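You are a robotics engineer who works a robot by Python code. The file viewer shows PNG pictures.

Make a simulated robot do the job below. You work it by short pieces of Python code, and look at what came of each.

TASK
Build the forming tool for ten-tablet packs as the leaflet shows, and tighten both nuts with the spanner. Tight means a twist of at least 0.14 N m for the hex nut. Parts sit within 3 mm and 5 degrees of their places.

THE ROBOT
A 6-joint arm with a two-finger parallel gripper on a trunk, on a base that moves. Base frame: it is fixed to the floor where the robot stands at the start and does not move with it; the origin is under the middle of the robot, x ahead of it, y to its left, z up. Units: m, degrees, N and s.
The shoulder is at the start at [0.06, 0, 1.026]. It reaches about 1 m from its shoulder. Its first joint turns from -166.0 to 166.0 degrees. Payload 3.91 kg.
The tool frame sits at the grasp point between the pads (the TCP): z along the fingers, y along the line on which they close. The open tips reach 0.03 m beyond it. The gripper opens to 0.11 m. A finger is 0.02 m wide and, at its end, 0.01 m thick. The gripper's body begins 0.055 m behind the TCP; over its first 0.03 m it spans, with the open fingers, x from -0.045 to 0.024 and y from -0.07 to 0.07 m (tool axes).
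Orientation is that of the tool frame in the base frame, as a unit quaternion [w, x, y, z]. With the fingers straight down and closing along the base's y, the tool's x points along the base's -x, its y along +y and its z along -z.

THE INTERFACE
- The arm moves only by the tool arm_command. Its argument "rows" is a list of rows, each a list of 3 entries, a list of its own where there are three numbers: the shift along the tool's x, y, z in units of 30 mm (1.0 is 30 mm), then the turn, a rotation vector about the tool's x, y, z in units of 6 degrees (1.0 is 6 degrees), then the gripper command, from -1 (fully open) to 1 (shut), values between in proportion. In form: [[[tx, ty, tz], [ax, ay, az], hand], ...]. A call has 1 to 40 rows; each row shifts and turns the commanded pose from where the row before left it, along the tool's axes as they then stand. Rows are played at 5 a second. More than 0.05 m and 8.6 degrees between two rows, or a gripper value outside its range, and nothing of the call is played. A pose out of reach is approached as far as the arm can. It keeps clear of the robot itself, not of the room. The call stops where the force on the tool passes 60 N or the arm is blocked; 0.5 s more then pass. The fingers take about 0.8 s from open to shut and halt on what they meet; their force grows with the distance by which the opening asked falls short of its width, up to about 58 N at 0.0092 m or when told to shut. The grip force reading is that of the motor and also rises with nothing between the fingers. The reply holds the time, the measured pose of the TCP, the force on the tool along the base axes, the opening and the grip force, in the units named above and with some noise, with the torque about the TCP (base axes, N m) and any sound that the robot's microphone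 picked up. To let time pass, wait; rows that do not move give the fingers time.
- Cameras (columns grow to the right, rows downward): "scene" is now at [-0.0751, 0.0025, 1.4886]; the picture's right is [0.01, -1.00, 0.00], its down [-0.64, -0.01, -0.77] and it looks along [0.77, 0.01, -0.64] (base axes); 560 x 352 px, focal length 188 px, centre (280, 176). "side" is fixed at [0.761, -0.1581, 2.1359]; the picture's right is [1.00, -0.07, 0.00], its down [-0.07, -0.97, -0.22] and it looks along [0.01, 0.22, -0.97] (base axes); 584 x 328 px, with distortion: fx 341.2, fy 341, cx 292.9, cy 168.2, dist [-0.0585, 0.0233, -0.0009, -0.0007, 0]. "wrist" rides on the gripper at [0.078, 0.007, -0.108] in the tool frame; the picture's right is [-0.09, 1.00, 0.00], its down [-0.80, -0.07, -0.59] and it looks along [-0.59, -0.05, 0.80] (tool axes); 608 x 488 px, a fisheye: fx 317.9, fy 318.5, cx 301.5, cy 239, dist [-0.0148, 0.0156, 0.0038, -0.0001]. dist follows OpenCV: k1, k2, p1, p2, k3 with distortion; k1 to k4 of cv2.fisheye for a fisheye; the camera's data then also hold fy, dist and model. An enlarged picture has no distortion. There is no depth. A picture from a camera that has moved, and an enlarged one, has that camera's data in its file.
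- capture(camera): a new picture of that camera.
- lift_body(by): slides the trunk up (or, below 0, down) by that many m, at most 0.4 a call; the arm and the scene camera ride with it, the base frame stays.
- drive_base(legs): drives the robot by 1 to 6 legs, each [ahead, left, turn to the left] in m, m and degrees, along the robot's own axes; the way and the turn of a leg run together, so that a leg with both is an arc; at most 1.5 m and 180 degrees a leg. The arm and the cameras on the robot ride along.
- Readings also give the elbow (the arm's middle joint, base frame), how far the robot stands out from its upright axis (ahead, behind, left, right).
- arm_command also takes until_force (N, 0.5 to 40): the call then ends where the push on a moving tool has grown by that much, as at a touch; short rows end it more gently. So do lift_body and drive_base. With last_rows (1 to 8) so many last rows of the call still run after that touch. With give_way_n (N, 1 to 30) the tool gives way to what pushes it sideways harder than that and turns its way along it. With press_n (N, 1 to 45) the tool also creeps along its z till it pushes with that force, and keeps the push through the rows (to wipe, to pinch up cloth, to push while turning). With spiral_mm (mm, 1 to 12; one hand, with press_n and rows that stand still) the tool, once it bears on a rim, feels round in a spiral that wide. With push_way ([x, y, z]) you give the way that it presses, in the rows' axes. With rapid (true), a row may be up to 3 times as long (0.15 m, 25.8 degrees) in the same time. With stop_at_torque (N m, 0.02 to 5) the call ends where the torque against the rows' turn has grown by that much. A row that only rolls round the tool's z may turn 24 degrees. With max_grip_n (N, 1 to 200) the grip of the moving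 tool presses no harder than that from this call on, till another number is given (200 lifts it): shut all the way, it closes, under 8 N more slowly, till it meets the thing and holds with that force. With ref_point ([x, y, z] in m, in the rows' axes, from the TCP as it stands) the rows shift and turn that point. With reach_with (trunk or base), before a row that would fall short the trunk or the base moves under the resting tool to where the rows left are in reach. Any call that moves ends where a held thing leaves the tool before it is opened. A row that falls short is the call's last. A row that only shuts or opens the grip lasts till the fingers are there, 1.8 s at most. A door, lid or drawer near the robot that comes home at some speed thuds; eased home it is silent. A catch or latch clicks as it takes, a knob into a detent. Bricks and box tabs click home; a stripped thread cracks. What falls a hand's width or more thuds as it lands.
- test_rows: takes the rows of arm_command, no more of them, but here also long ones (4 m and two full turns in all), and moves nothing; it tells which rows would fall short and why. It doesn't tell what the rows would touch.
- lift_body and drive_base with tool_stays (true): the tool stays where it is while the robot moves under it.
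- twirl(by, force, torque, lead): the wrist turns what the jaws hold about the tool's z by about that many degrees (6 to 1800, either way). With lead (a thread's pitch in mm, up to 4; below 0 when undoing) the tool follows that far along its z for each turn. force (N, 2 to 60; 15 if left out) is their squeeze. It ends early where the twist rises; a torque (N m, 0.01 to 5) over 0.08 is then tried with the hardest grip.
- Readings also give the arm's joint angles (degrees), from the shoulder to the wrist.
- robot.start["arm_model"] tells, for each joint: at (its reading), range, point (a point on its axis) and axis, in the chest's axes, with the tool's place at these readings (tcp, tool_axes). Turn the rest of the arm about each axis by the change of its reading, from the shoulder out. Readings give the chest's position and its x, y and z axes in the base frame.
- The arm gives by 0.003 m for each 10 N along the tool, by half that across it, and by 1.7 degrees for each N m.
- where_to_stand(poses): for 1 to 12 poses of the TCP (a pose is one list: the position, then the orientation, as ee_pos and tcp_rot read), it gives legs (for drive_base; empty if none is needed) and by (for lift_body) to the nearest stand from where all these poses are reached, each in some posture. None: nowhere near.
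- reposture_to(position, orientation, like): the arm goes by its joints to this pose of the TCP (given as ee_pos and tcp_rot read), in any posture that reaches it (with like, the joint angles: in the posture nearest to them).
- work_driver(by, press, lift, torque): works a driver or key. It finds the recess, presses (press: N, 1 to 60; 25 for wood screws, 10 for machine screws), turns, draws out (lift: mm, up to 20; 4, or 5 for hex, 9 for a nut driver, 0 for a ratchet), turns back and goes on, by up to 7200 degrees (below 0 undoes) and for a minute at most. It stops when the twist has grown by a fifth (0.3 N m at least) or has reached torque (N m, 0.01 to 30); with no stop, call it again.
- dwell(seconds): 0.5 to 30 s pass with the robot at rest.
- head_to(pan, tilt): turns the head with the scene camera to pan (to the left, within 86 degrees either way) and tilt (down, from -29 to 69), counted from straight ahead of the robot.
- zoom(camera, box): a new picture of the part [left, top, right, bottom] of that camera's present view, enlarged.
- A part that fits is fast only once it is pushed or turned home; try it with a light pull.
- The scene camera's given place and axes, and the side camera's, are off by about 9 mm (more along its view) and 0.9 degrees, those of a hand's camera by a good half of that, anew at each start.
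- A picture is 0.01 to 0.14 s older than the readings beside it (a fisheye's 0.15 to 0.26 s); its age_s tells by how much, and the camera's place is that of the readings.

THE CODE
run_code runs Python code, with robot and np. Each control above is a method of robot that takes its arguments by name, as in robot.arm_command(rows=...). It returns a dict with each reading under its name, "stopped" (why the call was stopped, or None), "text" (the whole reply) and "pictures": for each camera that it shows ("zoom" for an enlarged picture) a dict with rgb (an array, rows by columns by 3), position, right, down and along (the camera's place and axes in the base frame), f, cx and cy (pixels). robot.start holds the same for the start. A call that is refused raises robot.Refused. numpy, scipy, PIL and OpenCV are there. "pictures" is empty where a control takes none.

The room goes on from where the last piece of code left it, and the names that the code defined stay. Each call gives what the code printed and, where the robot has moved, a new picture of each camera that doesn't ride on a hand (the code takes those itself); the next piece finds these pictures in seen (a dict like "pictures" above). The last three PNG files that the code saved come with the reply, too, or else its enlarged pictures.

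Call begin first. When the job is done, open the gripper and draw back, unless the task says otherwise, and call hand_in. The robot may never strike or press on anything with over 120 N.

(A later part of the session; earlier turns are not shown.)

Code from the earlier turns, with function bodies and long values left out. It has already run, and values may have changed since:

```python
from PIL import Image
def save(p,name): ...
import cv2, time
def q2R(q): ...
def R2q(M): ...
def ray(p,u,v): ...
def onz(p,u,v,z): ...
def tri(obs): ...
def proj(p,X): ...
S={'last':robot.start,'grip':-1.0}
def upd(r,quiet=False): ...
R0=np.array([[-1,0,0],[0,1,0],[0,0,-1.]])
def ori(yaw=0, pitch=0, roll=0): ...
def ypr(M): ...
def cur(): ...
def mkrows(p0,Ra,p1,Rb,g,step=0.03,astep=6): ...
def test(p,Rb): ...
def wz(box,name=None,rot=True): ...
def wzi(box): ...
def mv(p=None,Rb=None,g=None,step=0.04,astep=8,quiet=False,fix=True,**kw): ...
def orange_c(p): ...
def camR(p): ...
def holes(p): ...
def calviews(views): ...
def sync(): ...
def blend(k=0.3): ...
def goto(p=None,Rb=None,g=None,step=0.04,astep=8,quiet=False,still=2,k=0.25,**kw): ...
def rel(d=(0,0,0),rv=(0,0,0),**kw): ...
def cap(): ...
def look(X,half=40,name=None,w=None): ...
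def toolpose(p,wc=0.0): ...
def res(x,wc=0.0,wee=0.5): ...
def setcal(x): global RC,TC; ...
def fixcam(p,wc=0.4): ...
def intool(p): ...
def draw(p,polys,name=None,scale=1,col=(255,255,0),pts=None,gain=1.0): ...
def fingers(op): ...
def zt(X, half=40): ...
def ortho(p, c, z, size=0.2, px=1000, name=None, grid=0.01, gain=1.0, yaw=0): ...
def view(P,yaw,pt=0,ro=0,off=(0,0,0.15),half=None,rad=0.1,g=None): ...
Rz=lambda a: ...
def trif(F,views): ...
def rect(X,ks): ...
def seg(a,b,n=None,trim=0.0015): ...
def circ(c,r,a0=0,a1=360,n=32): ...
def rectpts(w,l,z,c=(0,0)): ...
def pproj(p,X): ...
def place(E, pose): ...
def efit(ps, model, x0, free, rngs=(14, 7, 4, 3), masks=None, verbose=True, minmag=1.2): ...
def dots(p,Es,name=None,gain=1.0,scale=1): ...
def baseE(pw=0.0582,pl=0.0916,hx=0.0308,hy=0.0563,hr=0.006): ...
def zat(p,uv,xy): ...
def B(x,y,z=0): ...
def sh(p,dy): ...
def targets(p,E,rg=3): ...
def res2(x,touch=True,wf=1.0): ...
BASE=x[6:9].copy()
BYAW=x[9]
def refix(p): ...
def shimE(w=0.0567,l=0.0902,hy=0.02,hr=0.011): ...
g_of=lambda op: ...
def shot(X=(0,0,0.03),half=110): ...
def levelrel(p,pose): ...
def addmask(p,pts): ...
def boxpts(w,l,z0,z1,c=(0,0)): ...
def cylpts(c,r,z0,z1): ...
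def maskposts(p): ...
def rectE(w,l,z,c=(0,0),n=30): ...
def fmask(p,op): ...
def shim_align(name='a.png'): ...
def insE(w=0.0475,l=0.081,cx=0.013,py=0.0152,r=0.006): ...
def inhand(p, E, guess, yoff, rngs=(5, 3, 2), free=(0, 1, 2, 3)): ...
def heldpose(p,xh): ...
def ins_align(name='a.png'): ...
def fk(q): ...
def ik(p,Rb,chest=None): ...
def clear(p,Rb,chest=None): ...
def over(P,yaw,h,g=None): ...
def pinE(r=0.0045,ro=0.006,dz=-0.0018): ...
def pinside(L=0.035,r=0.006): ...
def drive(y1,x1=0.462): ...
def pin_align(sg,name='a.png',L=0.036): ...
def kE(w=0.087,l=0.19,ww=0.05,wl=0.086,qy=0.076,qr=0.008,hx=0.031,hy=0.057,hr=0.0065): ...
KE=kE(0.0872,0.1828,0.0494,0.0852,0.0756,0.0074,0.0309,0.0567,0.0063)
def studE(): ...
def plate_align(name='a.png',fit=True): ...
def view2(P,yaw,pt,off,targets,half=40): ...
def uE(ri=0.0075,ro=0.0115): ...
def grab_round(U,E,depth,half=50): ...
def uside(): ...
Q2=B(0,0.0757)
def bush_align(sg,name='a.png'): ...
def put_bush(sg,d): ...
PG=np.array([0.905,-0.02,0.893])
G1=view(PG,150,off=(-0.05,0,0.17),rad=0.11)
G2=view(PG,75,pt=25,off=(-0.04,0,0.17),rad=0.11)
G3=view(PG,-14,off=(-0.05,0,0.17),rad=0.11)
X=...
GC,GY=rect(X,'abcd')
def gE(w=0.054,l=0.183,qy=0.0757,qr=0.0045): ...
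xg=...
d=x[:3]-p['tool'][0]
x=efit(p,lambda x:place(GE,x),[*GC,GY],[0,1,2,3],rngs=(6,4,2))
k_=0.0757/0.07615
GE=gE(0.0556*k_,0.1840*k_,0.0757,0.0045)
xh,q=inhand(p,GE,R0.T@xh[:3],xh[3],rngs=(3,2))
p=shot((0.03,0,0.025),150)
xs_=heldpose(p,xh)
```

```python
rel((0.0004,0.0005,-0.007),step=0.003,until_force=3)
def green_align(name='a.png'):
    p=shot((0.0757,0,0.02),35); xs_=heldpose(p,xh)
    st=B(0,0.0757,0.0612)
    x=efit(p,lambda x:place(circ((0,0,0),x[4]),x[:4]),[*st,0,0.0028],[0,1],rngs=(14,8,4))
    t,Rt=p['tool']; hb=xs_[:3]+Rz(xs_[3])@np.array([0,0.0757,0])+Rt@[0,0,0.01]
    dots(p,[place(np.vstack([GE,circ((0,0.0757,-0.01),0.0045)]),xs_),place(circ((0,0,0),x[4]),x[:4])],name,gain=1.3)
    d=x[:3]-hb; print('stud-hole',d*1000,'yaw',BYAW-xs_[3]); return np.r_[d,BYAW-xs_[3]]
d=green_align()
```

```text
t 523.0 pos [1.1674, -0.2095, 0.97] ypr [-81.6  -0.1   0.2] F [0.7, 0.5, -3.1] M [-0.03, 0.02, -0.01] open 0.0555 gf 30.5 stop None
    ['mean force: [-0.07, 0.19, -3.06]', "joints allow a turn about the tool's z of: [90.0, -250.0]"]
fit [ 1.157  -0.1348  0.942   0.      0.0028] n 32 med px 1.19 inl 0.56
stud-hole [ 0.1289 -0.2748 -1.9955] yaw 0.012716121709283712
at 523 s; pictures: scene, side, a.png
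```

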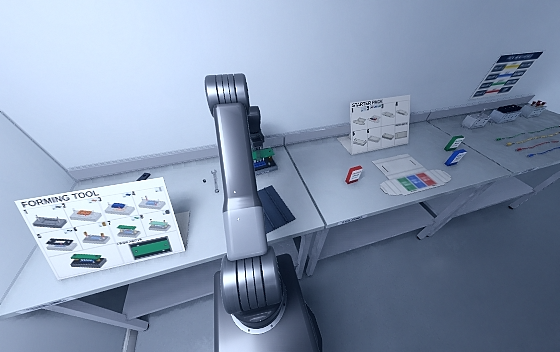

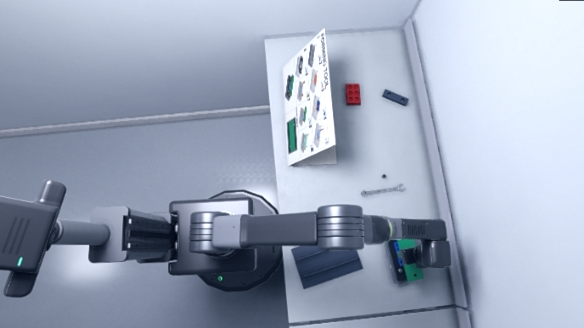

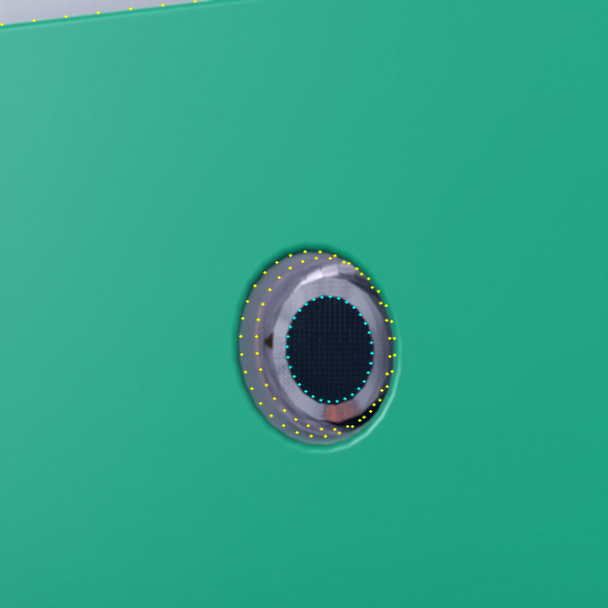

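```python
r=rel((0,0,-0.027),step=0.0015,still=0,until_force=7)
p=shot((0.03,0,0.025),150); xs_=heldpose(p,xh); print((xs_[:3]-BASE)*1000)
dots(p,[place(GE,xs_)],'a.png',gain=1.2)
```

```text
t 527.1 pos [1.1686, -0.2097, 0.9461] ypr [-81.7   0.3  -0. ] F [-0.1, -0.7, 3.6] M [-0.18, 0.03, -0.04] open 0.0555 gf 30.8 stop None
    ["joints allow a turn about the tool's z of: [90.0, -250.0]"]
[ 0.4038 -0.2935 48.8125]
at 527 s; pictures: scene, side, a.png
```

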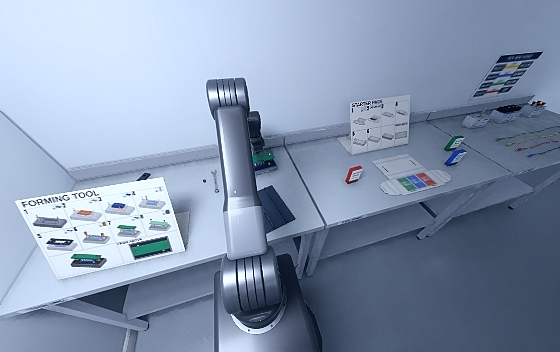

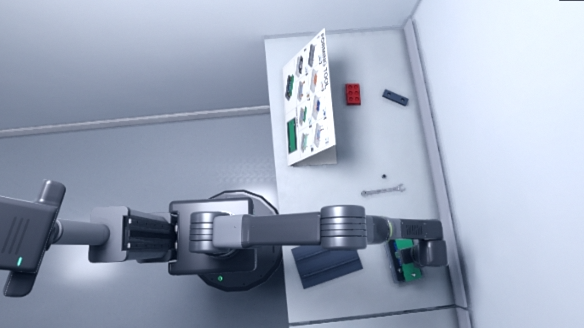

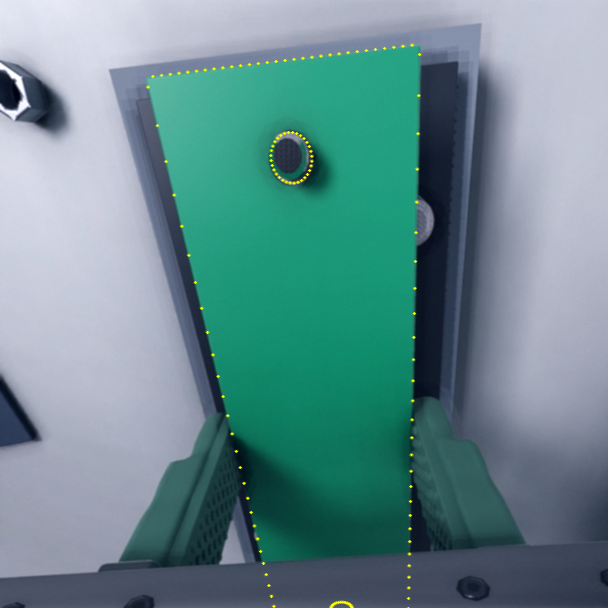

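```python
goto(g=g_of(0.07),still=5)
rel((0,0,0.08),step=0.02,quiet=True)
goto(g=-1,quiet=True)
A1=view(B(0,0,0.035),BYAW,pt=45,off=(-0.04,0,0.16),rad=0.11); save(A1,'a.png')
N1=np.array([1.0627,-0.1241,0.865]); N2=np.array([1.139,0.075,0.865])
goto([1.05,-0.1,1.05],ori(0),quiet=True)
NV=[]
for N in (N1,N2):
    for y in (-60,110):
        NV.append(view(N,y,pt=10,off=(-0.02,0,0.11),half=36))
Image.fromarray(np.vstack([np.hstack([p['rgb'] for p in V]) for V in (NV[:2],NV[2:])]).astype(np.uint8)).save('b.png')
```

```text
t 529.7 pos [1.1687, -0.2095, 0.9463] ypr [-81.7   0.2  -0.1] F [0.4, 0.7, 0.1] M [0.01, 0.01, 0.01] open 0.0705 gf 0.0 stop None
    ['mean force: [-0.06, 0.02, -0.63]', "joints allow a turn about the tool's z of: [90.0, -250.0]"]
at 556 s; pictures: scene, side, a.png, b.png
```

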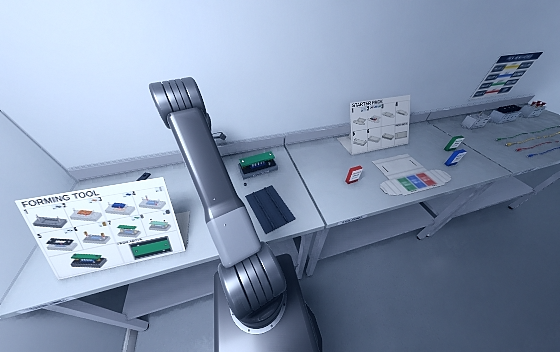

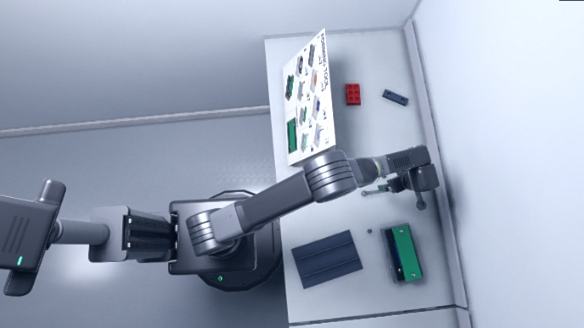

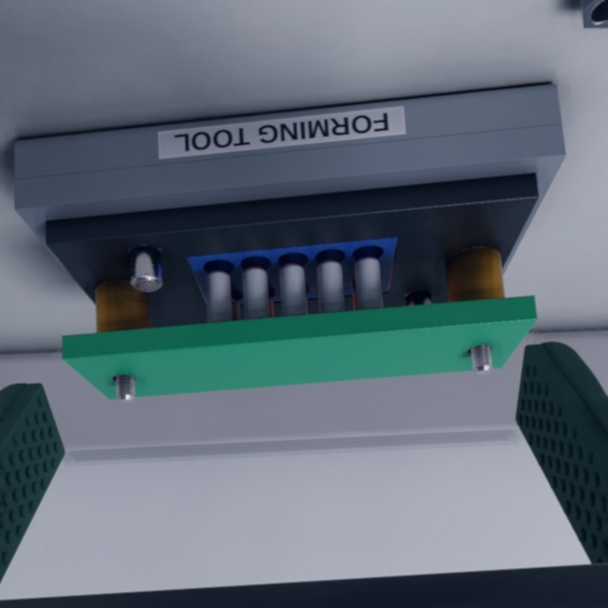

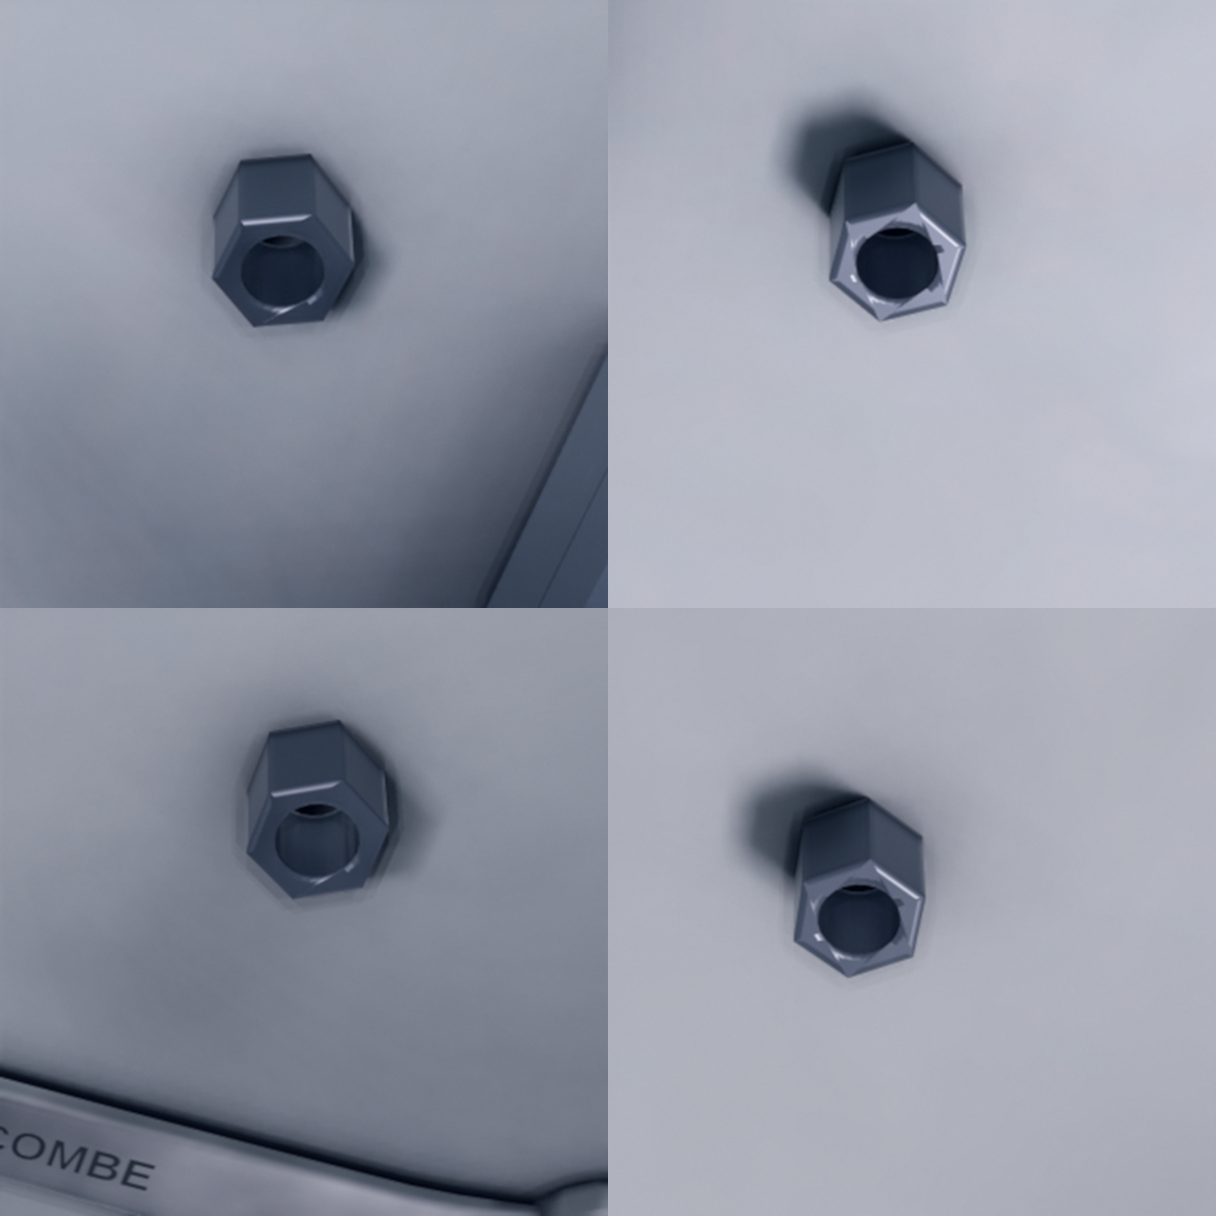

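```python
N1,e=tri([(NV[0],283,271),(NV[1],290,263)]); N2,e2=tri([(NV[2],317,233),(NV[3],251,312)]); print(N1,e,N2,e2)
def hexpts(af,z=0): 
    a=np.radians(np.arange(7)*60+30); r=af/np.sqrt(3); return np.stack([r*np.cos(a),r*np.sin(a),np.full(7,z)],1)  # flats face +-x
def hexE(af=0.013,z=0,n=8):
    q=hexpts(af,z); return np.vstack([seg(q[i],q[i+1],n=n,trim=0.0008) for i in range(6)])
def nutE(af=0.013,r=0.0043): return np.vstack([hexE(af,-0.0002),circ((0,0,0),r)])
def hexang(p,uv,N):
    v=onz(p,*uv,N[2])-N; return (np.degrees(np.arctan2(v[1],v[0]))-30)%60
NA=[hexang(NV[0],(213,278),N1),hexang(NV[2],(247,244),N2)]; print(NA)
ims=[]
for p,N,a in [(NV[0],N1,NA[0]),(NV[1],N1,NA[0]),(NV[2],N2,NA[1]),(NV[3],N2,NA[1])]:
    x=efit(p,lambda x:place(nutE(*x[4:]),x[:4]),[*N,a,0.013,0.0043],[0,1,3,4,5],rngs=(6,4,2))
    ims.append(dots(p,[place(nutE(*x[4:]),x[:4]),place(hexE(x[4],-0.013),x[:4])],gain=1.4)[100:400,130:430])
Image.fromarray(np.hstack(ims)).save('a.png')
for uv,s_ in [((126,396),-1),((483,367),1),((125,379),-1),((481,350),1)]: print((zat(A1,uv,B(0,s_*0.0757))-BASE)*1000)
```

```text
[ 1.062  -0.1243  0.8627] [0.0002, 0.0002] [1.14   0.0803 0.8633] [0.0001, 0.0001]
[np.float64(1.1459921532906776), np.float64(5.092972896075139)]
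fit [ 1.0622 -0.1243  0.8627 -0.1157  0.0131  0.0043] n 80 med px 0.29 inl 0.98
fit [ 1.062  -0.124   0.8627 -0.1345  0.0125  0.0044] n 80 med px 0.69 inl 0.82
fit [1.1401 0.0803 0.8633 5.6448 0.0129 0.0043] n 80 med px 0.47 inl 0.9
fit [1.14   0.0803 0.8633 5.608  0.0129 0.0043] n 80 med px 0.42 inl 0.98
[ 11.0987 -74.7536  56.3884]
[-11.3054  75.4375  56.9655]
[ 11.068  -74.9534  48.7739]
[-11.2884  75.3962  49.5332]
at 556 s; pictures: a.png
```

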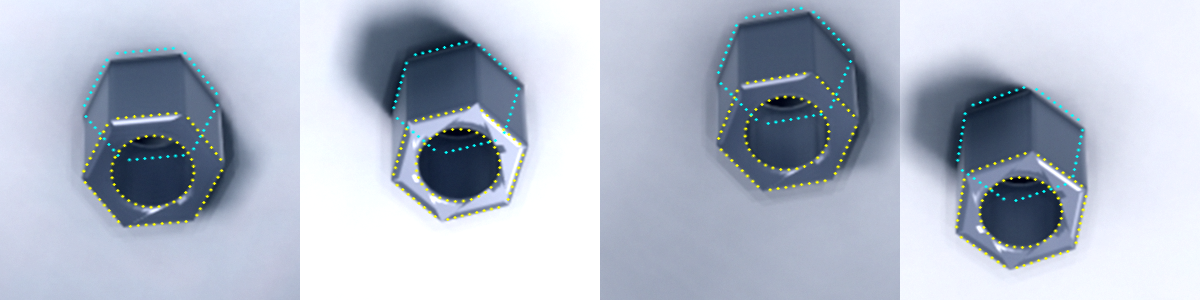

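```python
NE=nutE(0.0130,0.0043); N1[2]=N2[2]=0.863
goto([1.08,-0.05,1.02],ori(90),quiet=True)
over(N1,90,0.09,g_of(0.03)); over(N1,90,0.045)
def grab_nut(N,ang):
    p=shot((0,0,0.045),35)
    x=efit(p,lambda x:place(NE,x),[*N,ang],[0,1],rngs=(25,12,6,3)); x=efit(p,lambda x:place(NE,x),x,[0,1,3],rngs=(4,3)); a=dots(p,[place(NE,x)],gain=1.4); print(levelrel(p,x))
    d=x[:3]-p['tool'][0]
    if np.abs(d[:2]).max()<0.004:
        rel((d[0],d[1],0),quiet=True); rel((0,0,d[2]+0.0205),step=0.006,until_force=3)
        for i in range(3):
            p=shot((0,0,0.024),35)
            x=efit(p,lambda x:place(NE,x),x[:4],[0,1],rngs=(25,12,6,3)); print(levelrel(p,x))
            d=x[:3]-p['tool'][0]
            if np.abs(d[:2]).max()<0.0005: break
            rel((0.7*d[0],0.7*d[1],0),quiet=True)
    Image.fromarray(np.hstack([a,dots(p,[place(NE,x)],gain=1.4)])).save('a.png'); return levelrel(p,x)[0]
ph=grab_nut(N1,-0.1)
```

```text
fit [ 1.0619 -0.1237  0.863  -0.1   ] n 80 med px 0.34 inl 0.91
fit [ 1.0619 -0.1237  0.863   0.6436] n 80 med px 0.41 inl 0.95
(array([-0.0003,  0.0013,  0.0455]), np.float64(-89.25066586433825))
t 563.9 pos [1.0597, -0.1257, 0.8832] ypr [89.8  0.1  0.2] F [-0.1, 0.3, -0.5] M [0.04, -0.02, -0.03] open 0.0306 gf 0.1 stop None
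    ['mean force: [-0.08, 0.01, -0.29]', "joints allow a turn about the tool's z of: [250.0, -80.0]"]
fit [ 1.0611 -0.1236  0.863   0.6436] n 80 med px 0.33 inl 0.98
(array([-0.0015, -0.0011,  0.0202]), np.float64(-89.15003721666604))
fit [ 1.062  -0.1238  0.863   0.6436] n 80 med px 0.36 inl 0.99
(array([ 0.0006, -0.0012,  0.0205]), np.float64(-89.32650258085232))
fit [ 1.0628 -0.1239  0.863   0.6436] n 80 med px 0.42 inl 0.82
(array([ 0.0001, -0.0005,  0.02  ]), np.float64(-89.20520456621628))
at 565 s; pictures: scene, side, a.png
```

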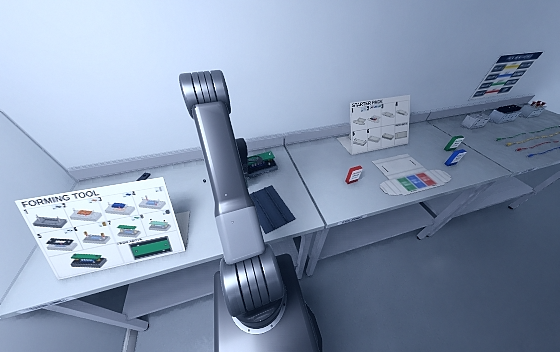

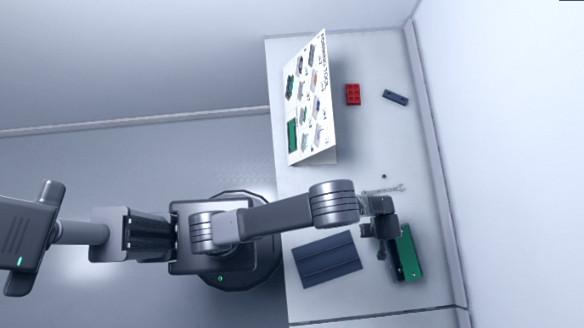

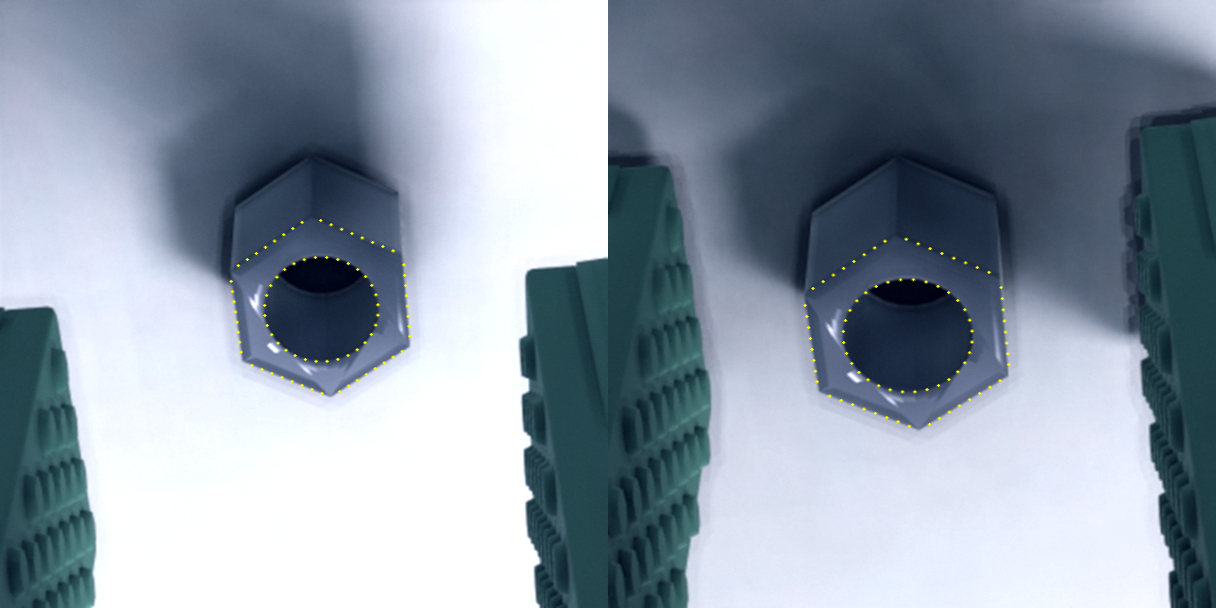

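```python
goto(g=g_of(0.019),still=3,quiet=True)
goto(g=1,still=8,max_grip_n=20)
r=rel((0,0,0.03),step=0.01)
p=shot((0,0,0.024),35); p['mask'][:]=0
def nside(): return np.vstack([NE,hexE(0.013,-0.012)])
xh,q=inhand(p,NE,(0,0,0.0201),90,rngs=(12,6,3),free=(0,1)); xh,q=inhand(p,NE,R0.T@xh[:3],90,rngs=(4,3),free=(0,1,3)); dots(q,[place(nside(),xh)],'b.png',gain=1.4)
rel((0,0,0.10),quiet=True)
goto(Q2+[0,0,0.14],ori(BYAW+90),quiet=True)
goto(Q2+[0,0,0.059+0.032+0.022],step=0.01,quiet=True)
GT=B(0,0,0.05)
p=shot((0.01,0,0.06),75); xs_=heldpose(p,xh); addmask(p,place(cylpts((0,0),0.008,-0.012,0),xs_)[:,:3])
xg=efit(p,lambda x:place(GE[:120],x),[*GT,BYAW],[0,1,2,3],rngs=(10,5,3))
dots(p,[place(nside(),xs_),place(GE,xg),place(circ((0,0.0757,0.009),0.0028),xg)],'a.png',scale=1.5,gain=1.2)
```

```text
t 569.6 pos [1.062, -0.1234, 0.8832] ypr [89.8 -0.1  0.1] F [0.6, -0.8, 2.0] M [-0.04, -0.02, -0.02] open 0.0125 gf 19.6 stop None
    ['mean force: [0.24, -0.28, 1.51]', "joints allow a turn about the tool's z of: [250.0, -80.0]"]
t 570.9 pos [1.0615, -0.1246, 0.9147] ypr [89.8 -0.1  0.1] F [-0.1, 0.2, -0.2] M [0.04, -0.04, 0.0] open 0.0125 gf 20.6 stop None
    ['mean force: [-0.06, 0.06, 0.24]', "joints allow a turn about the tool's z of: [250.0, -80.0]"]
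fit [-0.0004  0.0001 -0.0201 90.      0.      0.    ] n 80 med px 0.99 inl 0.64
fit [-0.0004  0.0001 -0.0201 89.0244  0.      0.    ] n 80 med px 0.94 inl 0.75
numpy/_core/fromnumeric.py:3860: RuntimeWarning: Mean of empty slice.
  return _methods._mean(a, axis=axis, dtype=dtype,
numpy/_core/_methods.py:144: RuntimeWarning: invalid value encountered in scalar divide
  ret = ret.dtype.type(ret / rcount)
code23:55: RuntimeWarning: Mean of empty slice.
  if verbose: print('fit',np.round(x,4),'n',len(e),'med px',np.median(np.abs(e)).round(2),'inl',(np.abs(e)<1.5).mean().round(2))
fit [ 1.1961 -0.4     0.9315  8.1787] n 0 med px nan inl nan
at 575 s; pictures: scene, side, b.png, a.png
```

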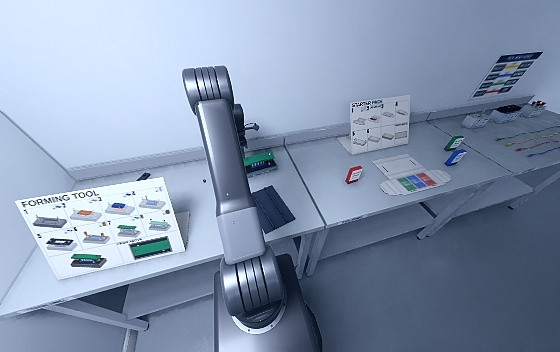

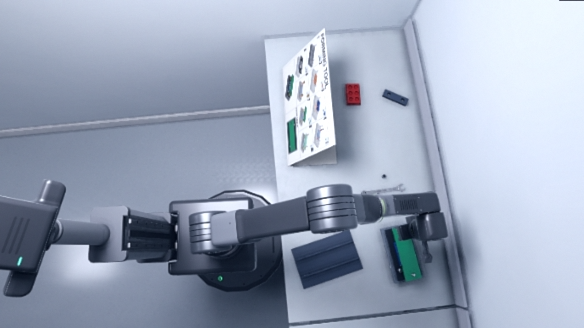

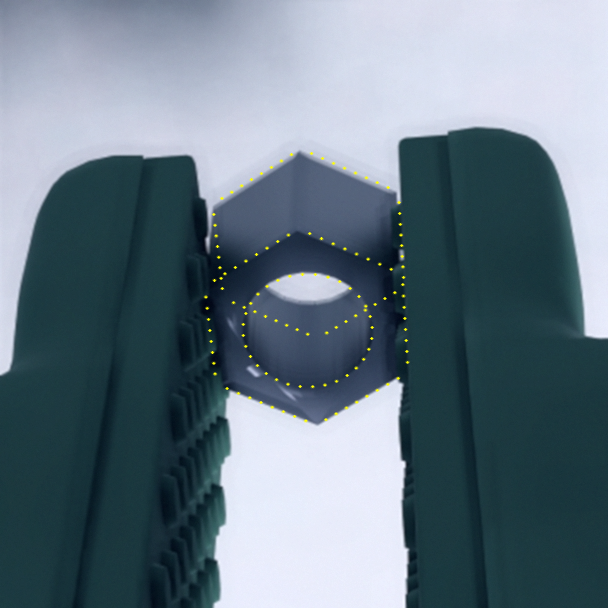

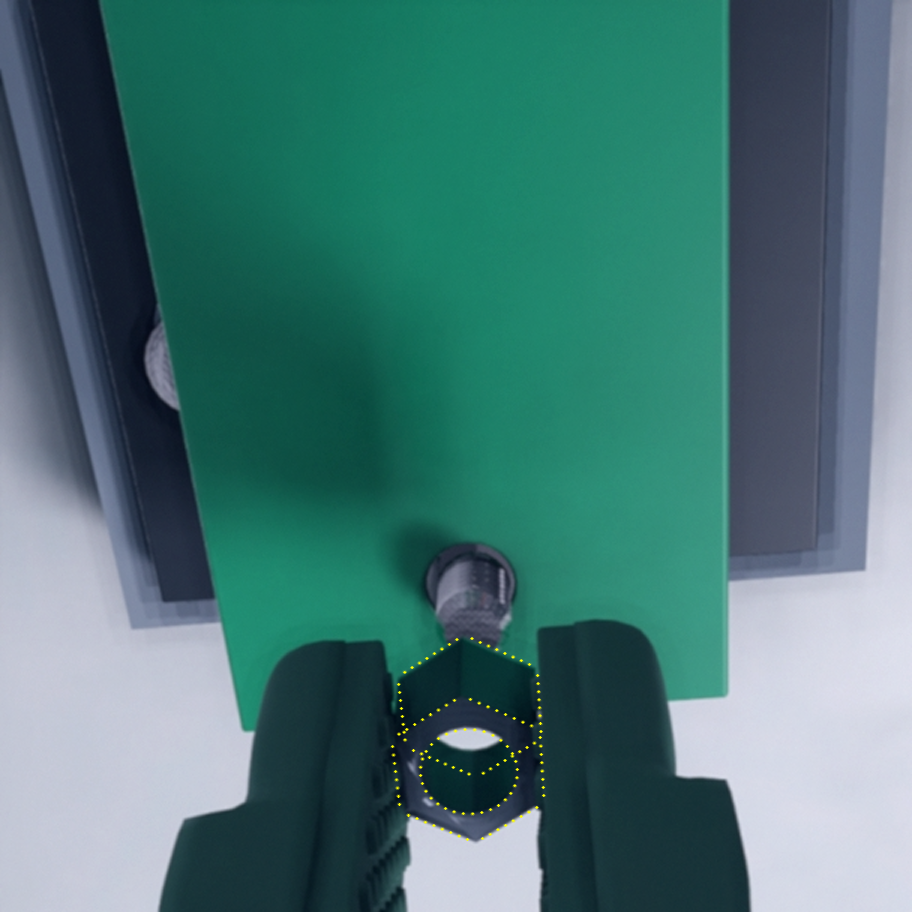

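```python
GW,GL=0.0553,0.1829
def gend(sg):
    return np.vstack([seg((-GW/2,sg*0.0,0),(-GW/2,sg*GL/2,0),n=30),seg((GW/2,sg*0.0,0),(GW/2,sg*GL/2,0),n=30),seg((-GW/2,sg*GL/2,0),(GW/2,sg*GL/2,0),n=110,trim=0.0005),
      circ((0,sg*0.0757,0),0.0047,(180 if sg>0 else 0)-10,(360 if sg>0 else 180)+10,n=30)])
xg=efit(p,lambda x:place(gend(1),x),[*GT,BYAW],[0,1,2,3],rngs=(10,5,3))
dots(p,[place(nside(),xs_),place(gend(1),xg),place(np.vstack([circ((0,0.0757,0.009),0.0028),circ((0,0.0757,0.0),0.004)]),xg)],'a.png',scale=1.5,gain=1.2)
def nut_d(p,xg,sg):
    t,Rt=p['tool']; bot=t+Rt@(R0.T@xh[:3]+[0,0,0.012]); h=xg[:3]+Rz(xg[3])@np.array([0,sg*0.0757,0]); print('hole-nut bottom',(h-bot)*1000); return h-bot
nut_d(p,xg,1)
p2=shot((0.0,0,0.055),30); dots(p2,[place(nside(),heldpose(p2,xh)),place(gend(1),xg),place(np.vstack([circ((0,0.0757,0.009),0.0028),circ((0,0.0757,0.0),0.004)]),xg)],'b.png',gain=1.4)
```

```text
fit [ 1.1686 -0.2093  0.9327  8.1345] n 77 med px 0.24 inl 0.77
hole-nut bottom [  0.2133   0.9552 -27.9095]
at 575 s; pictures: a.png, b.png
```

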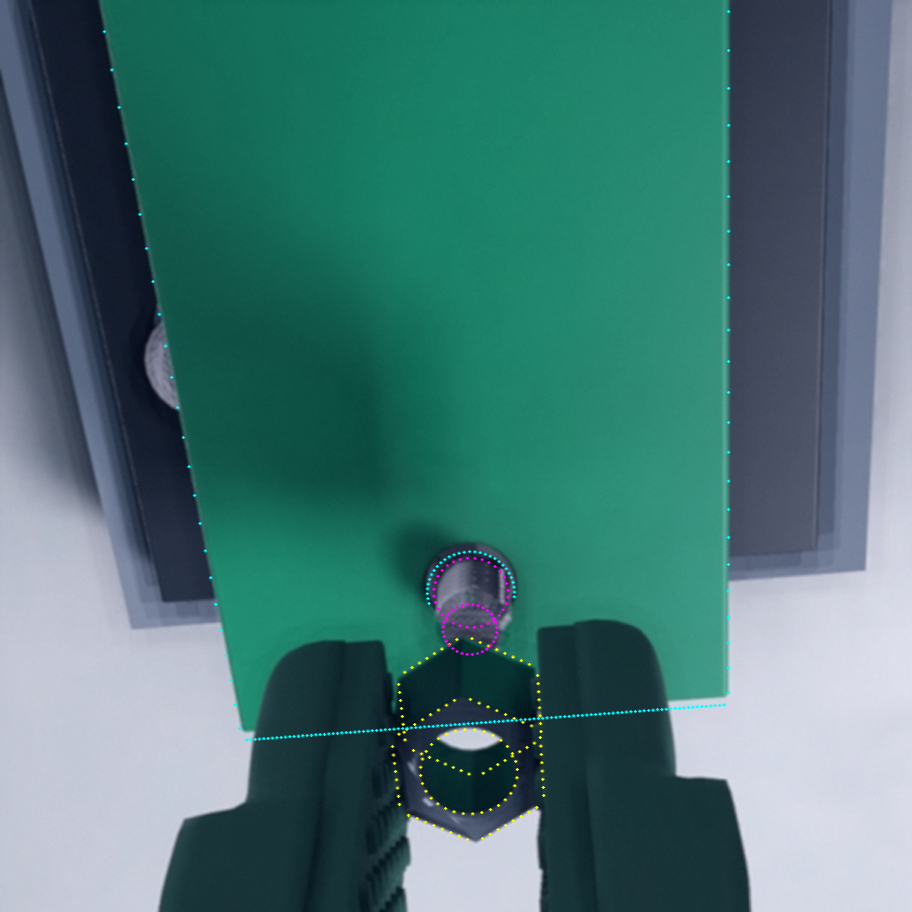

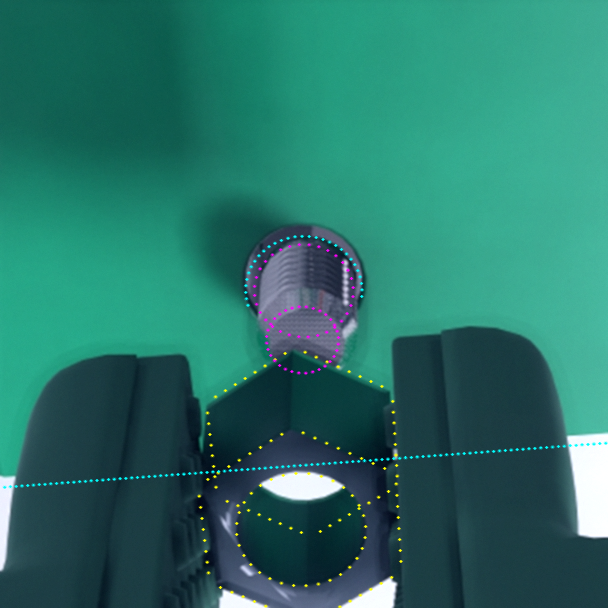

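```python
def gend(sg,w=GW,r=0.0048):
    return np.vstack([seg((-w/2,sg*0.0,0),(-w/2,sg*GL/2,0),n=30),seg((w/2,sg*0.0,0),(w/2,sg*GL/2,0),n=30),seg((-w/2,sg*GL/2,0),(-0.023,sg*GL/2,0),n=20,trim=0.0006),
      circ((0,sg*0.0757,0),r,(180 if sg>0 else 0)-10,(360 if sg>0 else 180)+10,n=30)])
p['mask'][:]=0
xg=efit(p,lambda x:place(gend(1,*x[4:]),x[:4]),[1.1686,-0.2092,0.9308,8.2,0.056,0.0048],[0,1,3,4,5],rngs=(4,3,2))
dots(p2,[place(nside(),heldpose(p2,xh)),place(gend(1,*xg[4:]),xg[:4]),place(np.vstack([circ((0,0.0757,0.009),0.0028),circ((0,0.0757,0.0),0.004)]),xg[:4])],'b.png',gain=1.4,scale=1.5)
nut_d(p,xg,1)
```

```text
fit [ 1.1687 -0.2093  0.9308  8.133   0.0559  0.0048] n 96 med px 0.18 inl 1.0
hole-nut bottom [  0.3069   0.9464 -29.7967]
at 575 s; pictures: b.png
```

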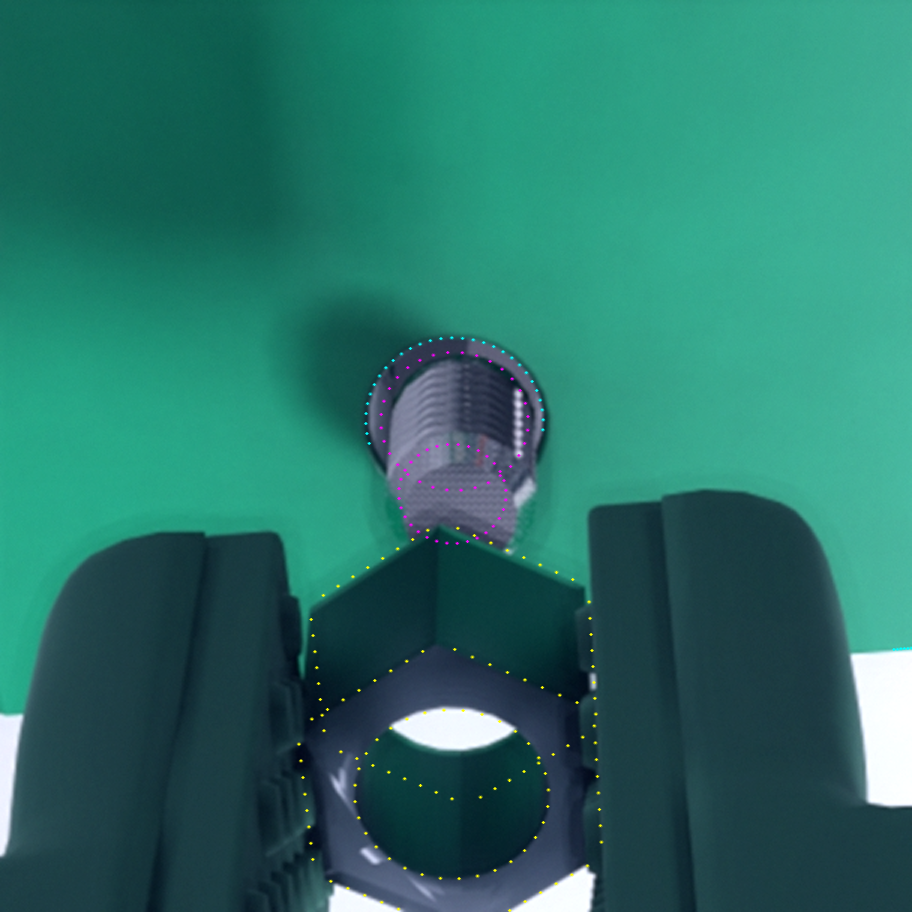

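```python
GW=0.0559
STUD={1:np.array([-0.0004,0.07615,0]),-1:np.array([0,-0.0757,0])}
def nut_align(sg,name='a.png'):
    p=shot((0.01,0,0.04),80); xs_=heldpose(p,xh); addmask(p,place(cylpts((0,0),0.008,-0.012,0),xs_)[:,:3])
    m=p['mask']; p['mask']=cv2.erode(m,np.ones((11,11),np.uint8))
    M=gend(sg,GW)[:80]
    xg=efit(p,lambda x:place(M,x),[1.1685,-0.2093,0.9308,8.15],[0,1,2,3],rngs=(10,5,3))
    dots(p,[place(nside(),xs_),place(gend(sg,GW),xg),place(circ(STUD[sg]+[0,0,0.0105],0.0028),xg)],name,scale=1.5,gain=1.3)
    t,Rt=p['tool']; bot=t+Rt@(R0.T@xh[:3]+[0,0,0.012]); h=xg[:3]+Rz(xg[3])@STUD[sg]; print('stud foot-nut bottom',(h-bot)*1000); return h-bot
rel((0.0,0.0012,-0.016),step=0.004,until_force=3)
for i in range(4):
    d=nut_align(1)
    if np.abs(d[:2]).max()<0.0004 or np.abs(d[:2]).max()>0.004: break
    rel((d[0]*0.6,d[1]*0.6,0),quiet=True)
```

```text
t 576.2 pos [1.1571, -0.1328, 0.9772] ypr [98.4  0.1 -0.2] F [0.2, 0.4, -0.4] M [-0.04, -0.01, -0.02] open 0.0125 gf 20.9 stop None
    ['mean force: [-0.03, 0.05, 0.05]', "joints allow a turn about the tool's z of: [260.0, -70.0]"]
fit [   1.1054    0.0973    1.2458 -171.6716] n 0 med px nan inl nan
stud foot-nut bottom [-40.3565 155.6523 300.8799]
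at 576 s; pictures: scene, side, a.png
```

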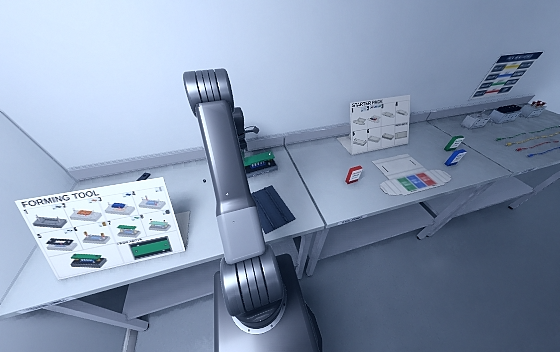

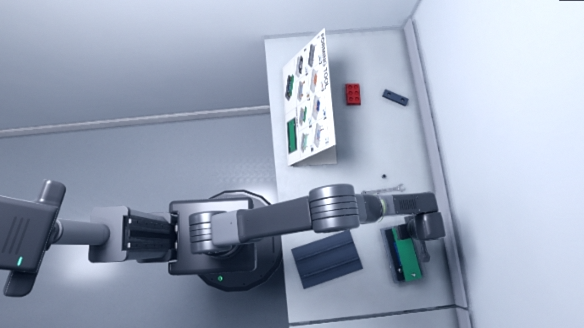

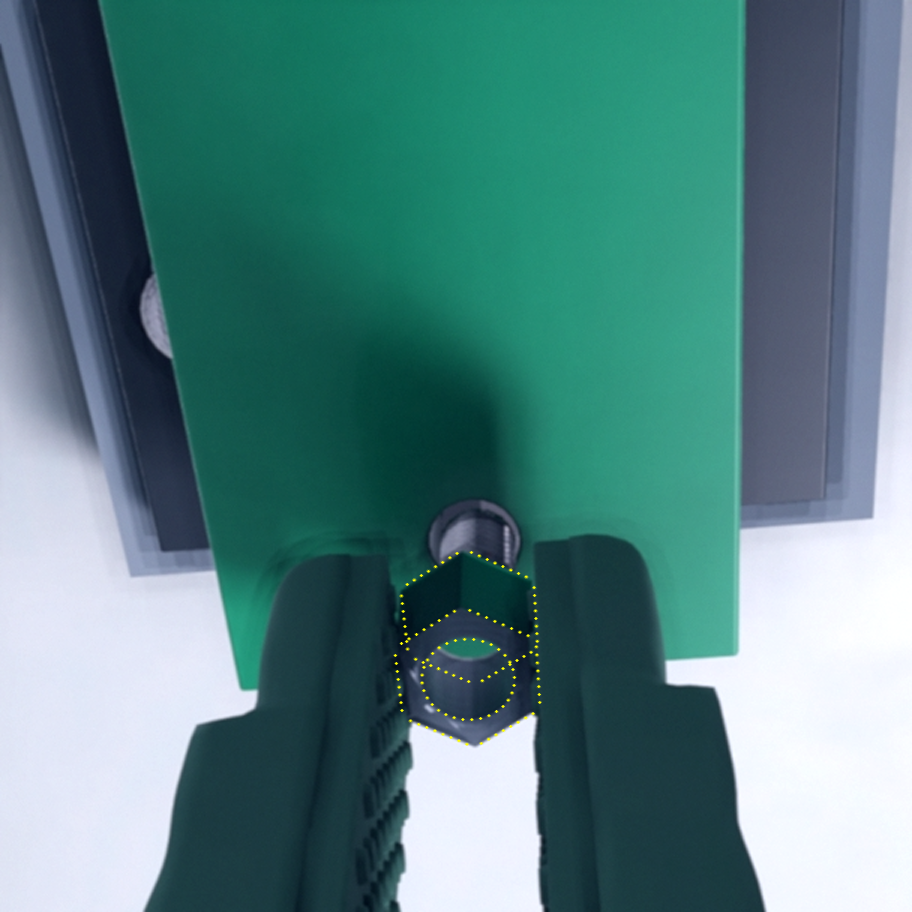

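```python
def gend2(sg):
    return np.vstack([seg((-GW/2,0,0),(-GW/2,sg*GL/2,0),n=30),seg((GW/2,0,0),(GW/2,sg*GL/2,0),n=30),seg((-sg*GW/2,sg*GL/2,0),(-sg*0.022,sg*GL/2,0),n=20,trim=0.0008),
      circ((0,sg*0.0757,0),0.0048,(180 if sg>0 else 0)+10,(360 if sg>0 else 180)-10,n=12)])
def nut_align(sg,name='a.png'):
    p=shot((0.01,0,0.04),80); xs_=heldpose(p,xh); p['mask'][:]=0; addmask(p,place(cylpts((0,0),0.007,-0.012,0),xs_)[:,:3])
    M=gend2(sg)
    xg=efit(p,lambda x:place(M,x),[1.1685,-0.2093,0.9308,8.15],[0,1,3],rngs=(12,6))
    xg=efit(p,lambda x:place(M,x),xg,[0,1,2,3],rngs=(4,2))
    dots(p,[place(nside(),xs_),place(M,xg),place(circ(STUD[sg]+[0,0,0.0105],0.0028),xg)],name,scale=1.5,gain=1.3)
    t,Rt=p['tool']; bot=t+Rt@(R0.T@xh[:3]+[0,0,0.012]); h=xg[:3]+Rz(xg[3])@STUD[sg]; print('stud foot-nut bottom',(h-bot)*1000); return h-bot
for i in range(4):
    d=nut_align(1)
    if np.abs(d[:2]).max()<0.0004 or np.abs(d[:2]).max()>0.004: break
    rel((d[0]*0.6,d[1]*0.6,0),quiet=True)
```

```text
fit [ 1.1678 -0.21    0.9308  8.1972] n 76 med px 0.33 inl 0.87
fit [ 1.1678 -0.2097  0.9304  8.1923] n 76 med px 0.18 inl 0.93
stud foot-nut bottom [ -0.665   -0.8246 -14.5709]
fit [ 1.1681 -0.21    0.9308  8.094 ] n 76 med px 0.3 inl 0.89
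fit [ 1.1681 -0.2097  0.9304  8.093 ] n 76 med px 0.21 inl 0.93
stud foot-nut bottom [  0.6359  -0.3232 -14.8211]
fit [ 1.1684 -0.2095  0.9308  8.1013] n 77 med px 0.41 inl 0.99
fit [ 1.1684 -0.2098  0.9313  8.063 ] n 77 med px 0.17 inl 0.92
stud foot-nut bottom [ -0.319    0.6719 -13.8927]
fit [ 1.1684 -0.2096  0.9308  8.116 ] n 76 med px 0.36 inl 0.97
fit [ 1.1684 -0.2098  0.9311  8.0674] n 76 med px 0.15 inl 0.95
stud foot-nut bottom [ -0.2787   0.3017 -14.2377]
at 578 s; pictures: scene, side, a.png
```

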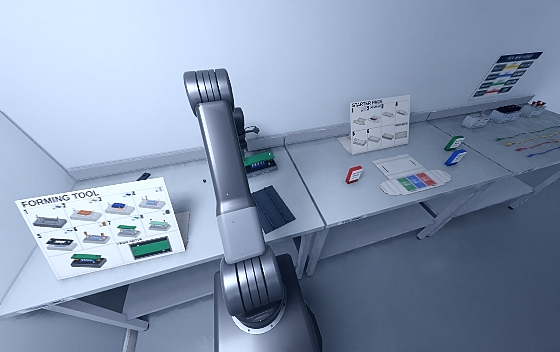

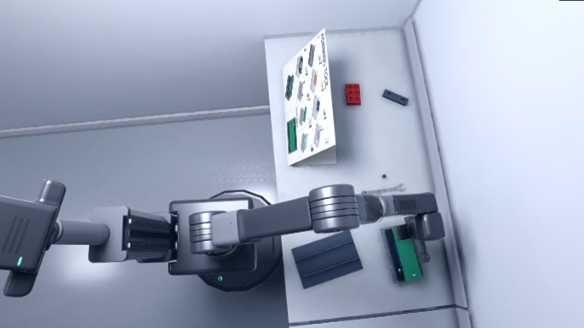

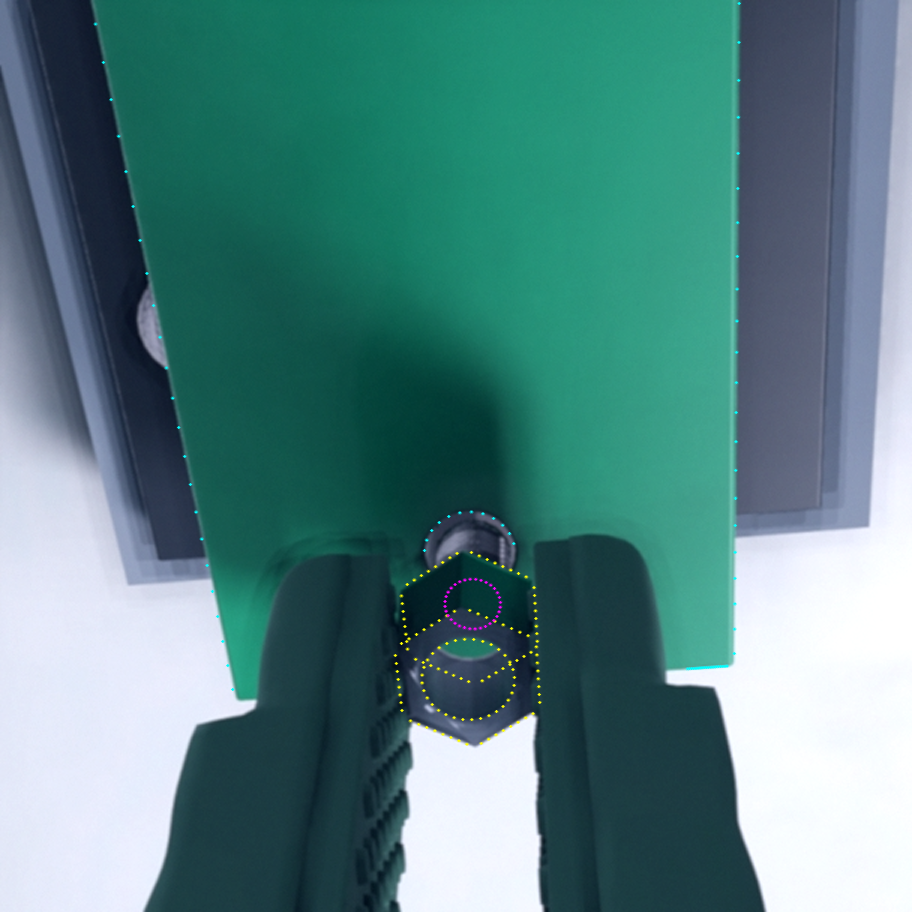

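```python
r=rel((0,0,-0.012),step=0.0007,still=0,until_force=2.5)
d=nut_align(1)
print(robot.dwell(seconds=1)['mean force'])
```

```text
t 581.5 pos [1.1566, -0.1342, 0.9696] ypr [98.4  0.1 -0.1] F [-0.4, -2.0, -0.1] M [-0.03, 0.03, 0.04] open 0.0126 gf 20.2 stop stopped in row 13: the force on the tool changed by as much as was asked; the commanded pose now lies on the row's line, as far along as the tool got
    ["joints allow a turn about the tool's z of: [260.0, -70.0]", "stopped in row 13: the force on the tool changed by as much as was asked; the commanded pose now lies on the row's line, as far along as the tool got"]
fit [ 1.168  -0.2093  0.9308  8.1288] n 68 med px 0.57 inl 0.85
fit [ 1.168  -0.2094  0.931   8.0607] n 62 med px 0.21 inl 0.85
stud foot-nut bottom [ 0.      0.0153 -6.2591]
[2.46, -1.63, -0.97]
at 582 s; pictures: scene, side, a.png
```

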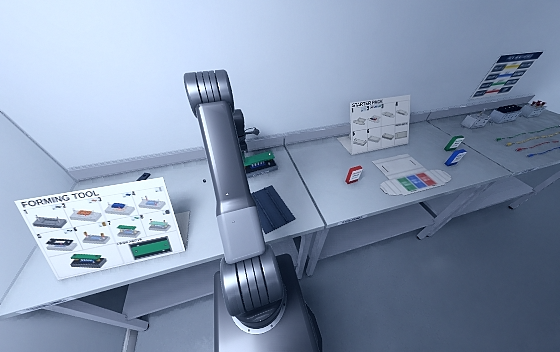

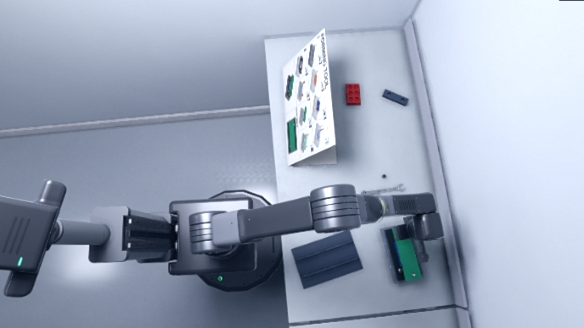

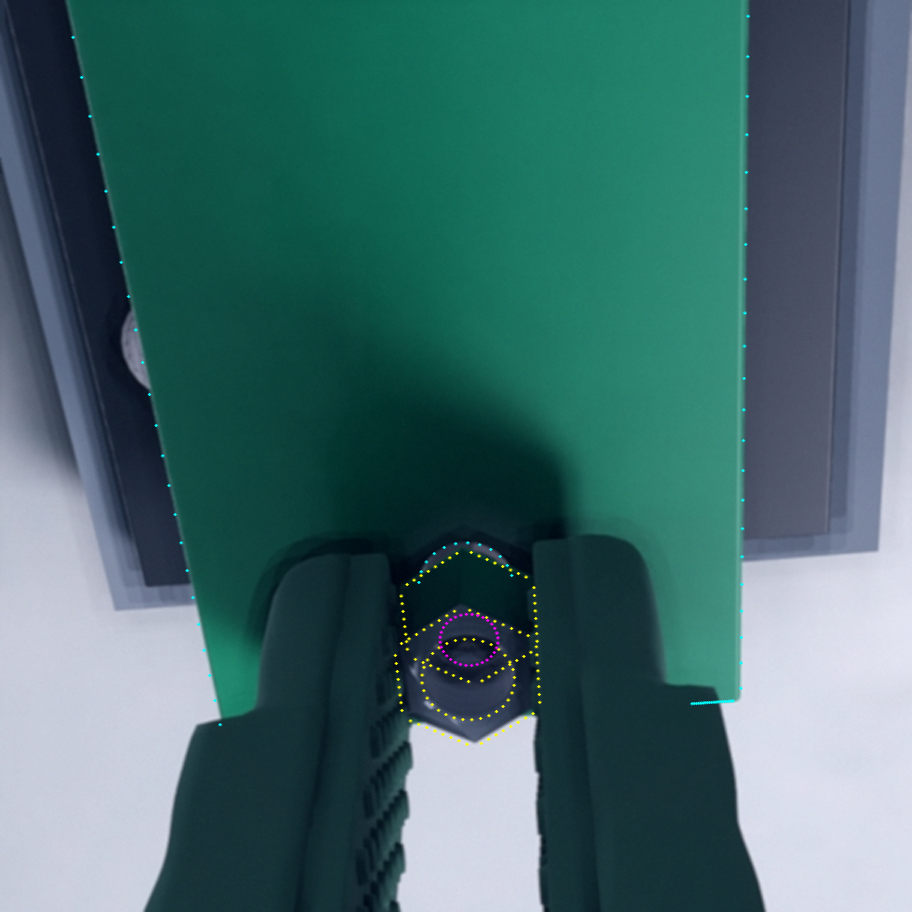

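```python
r=robot.twirl(by=720,force=10,lead=1.25); upd(r); sync(); S['grip']=g_of(r['opening'])
p=shot((0.0,0,0.028),45); save(p,'a.png'); print(p['tool'][0])
```

```text
t 619.8 pos [1.1575, -0.134, 0.9659] ypr [-81.8   0.4   0.5] F [-1.2, 0.0, -0.3] M [0.0, -0.05, 0.02] open 0.0197 gf 0.0 stop None
    ['mean force: [-0.06, -0.31, -0.09]', 'fingers rolled: 720.0', 'strokes: 5']
[ 1.1573 -0.134   0.9663]
at 620 s; pictures: scene, side, a.png
```

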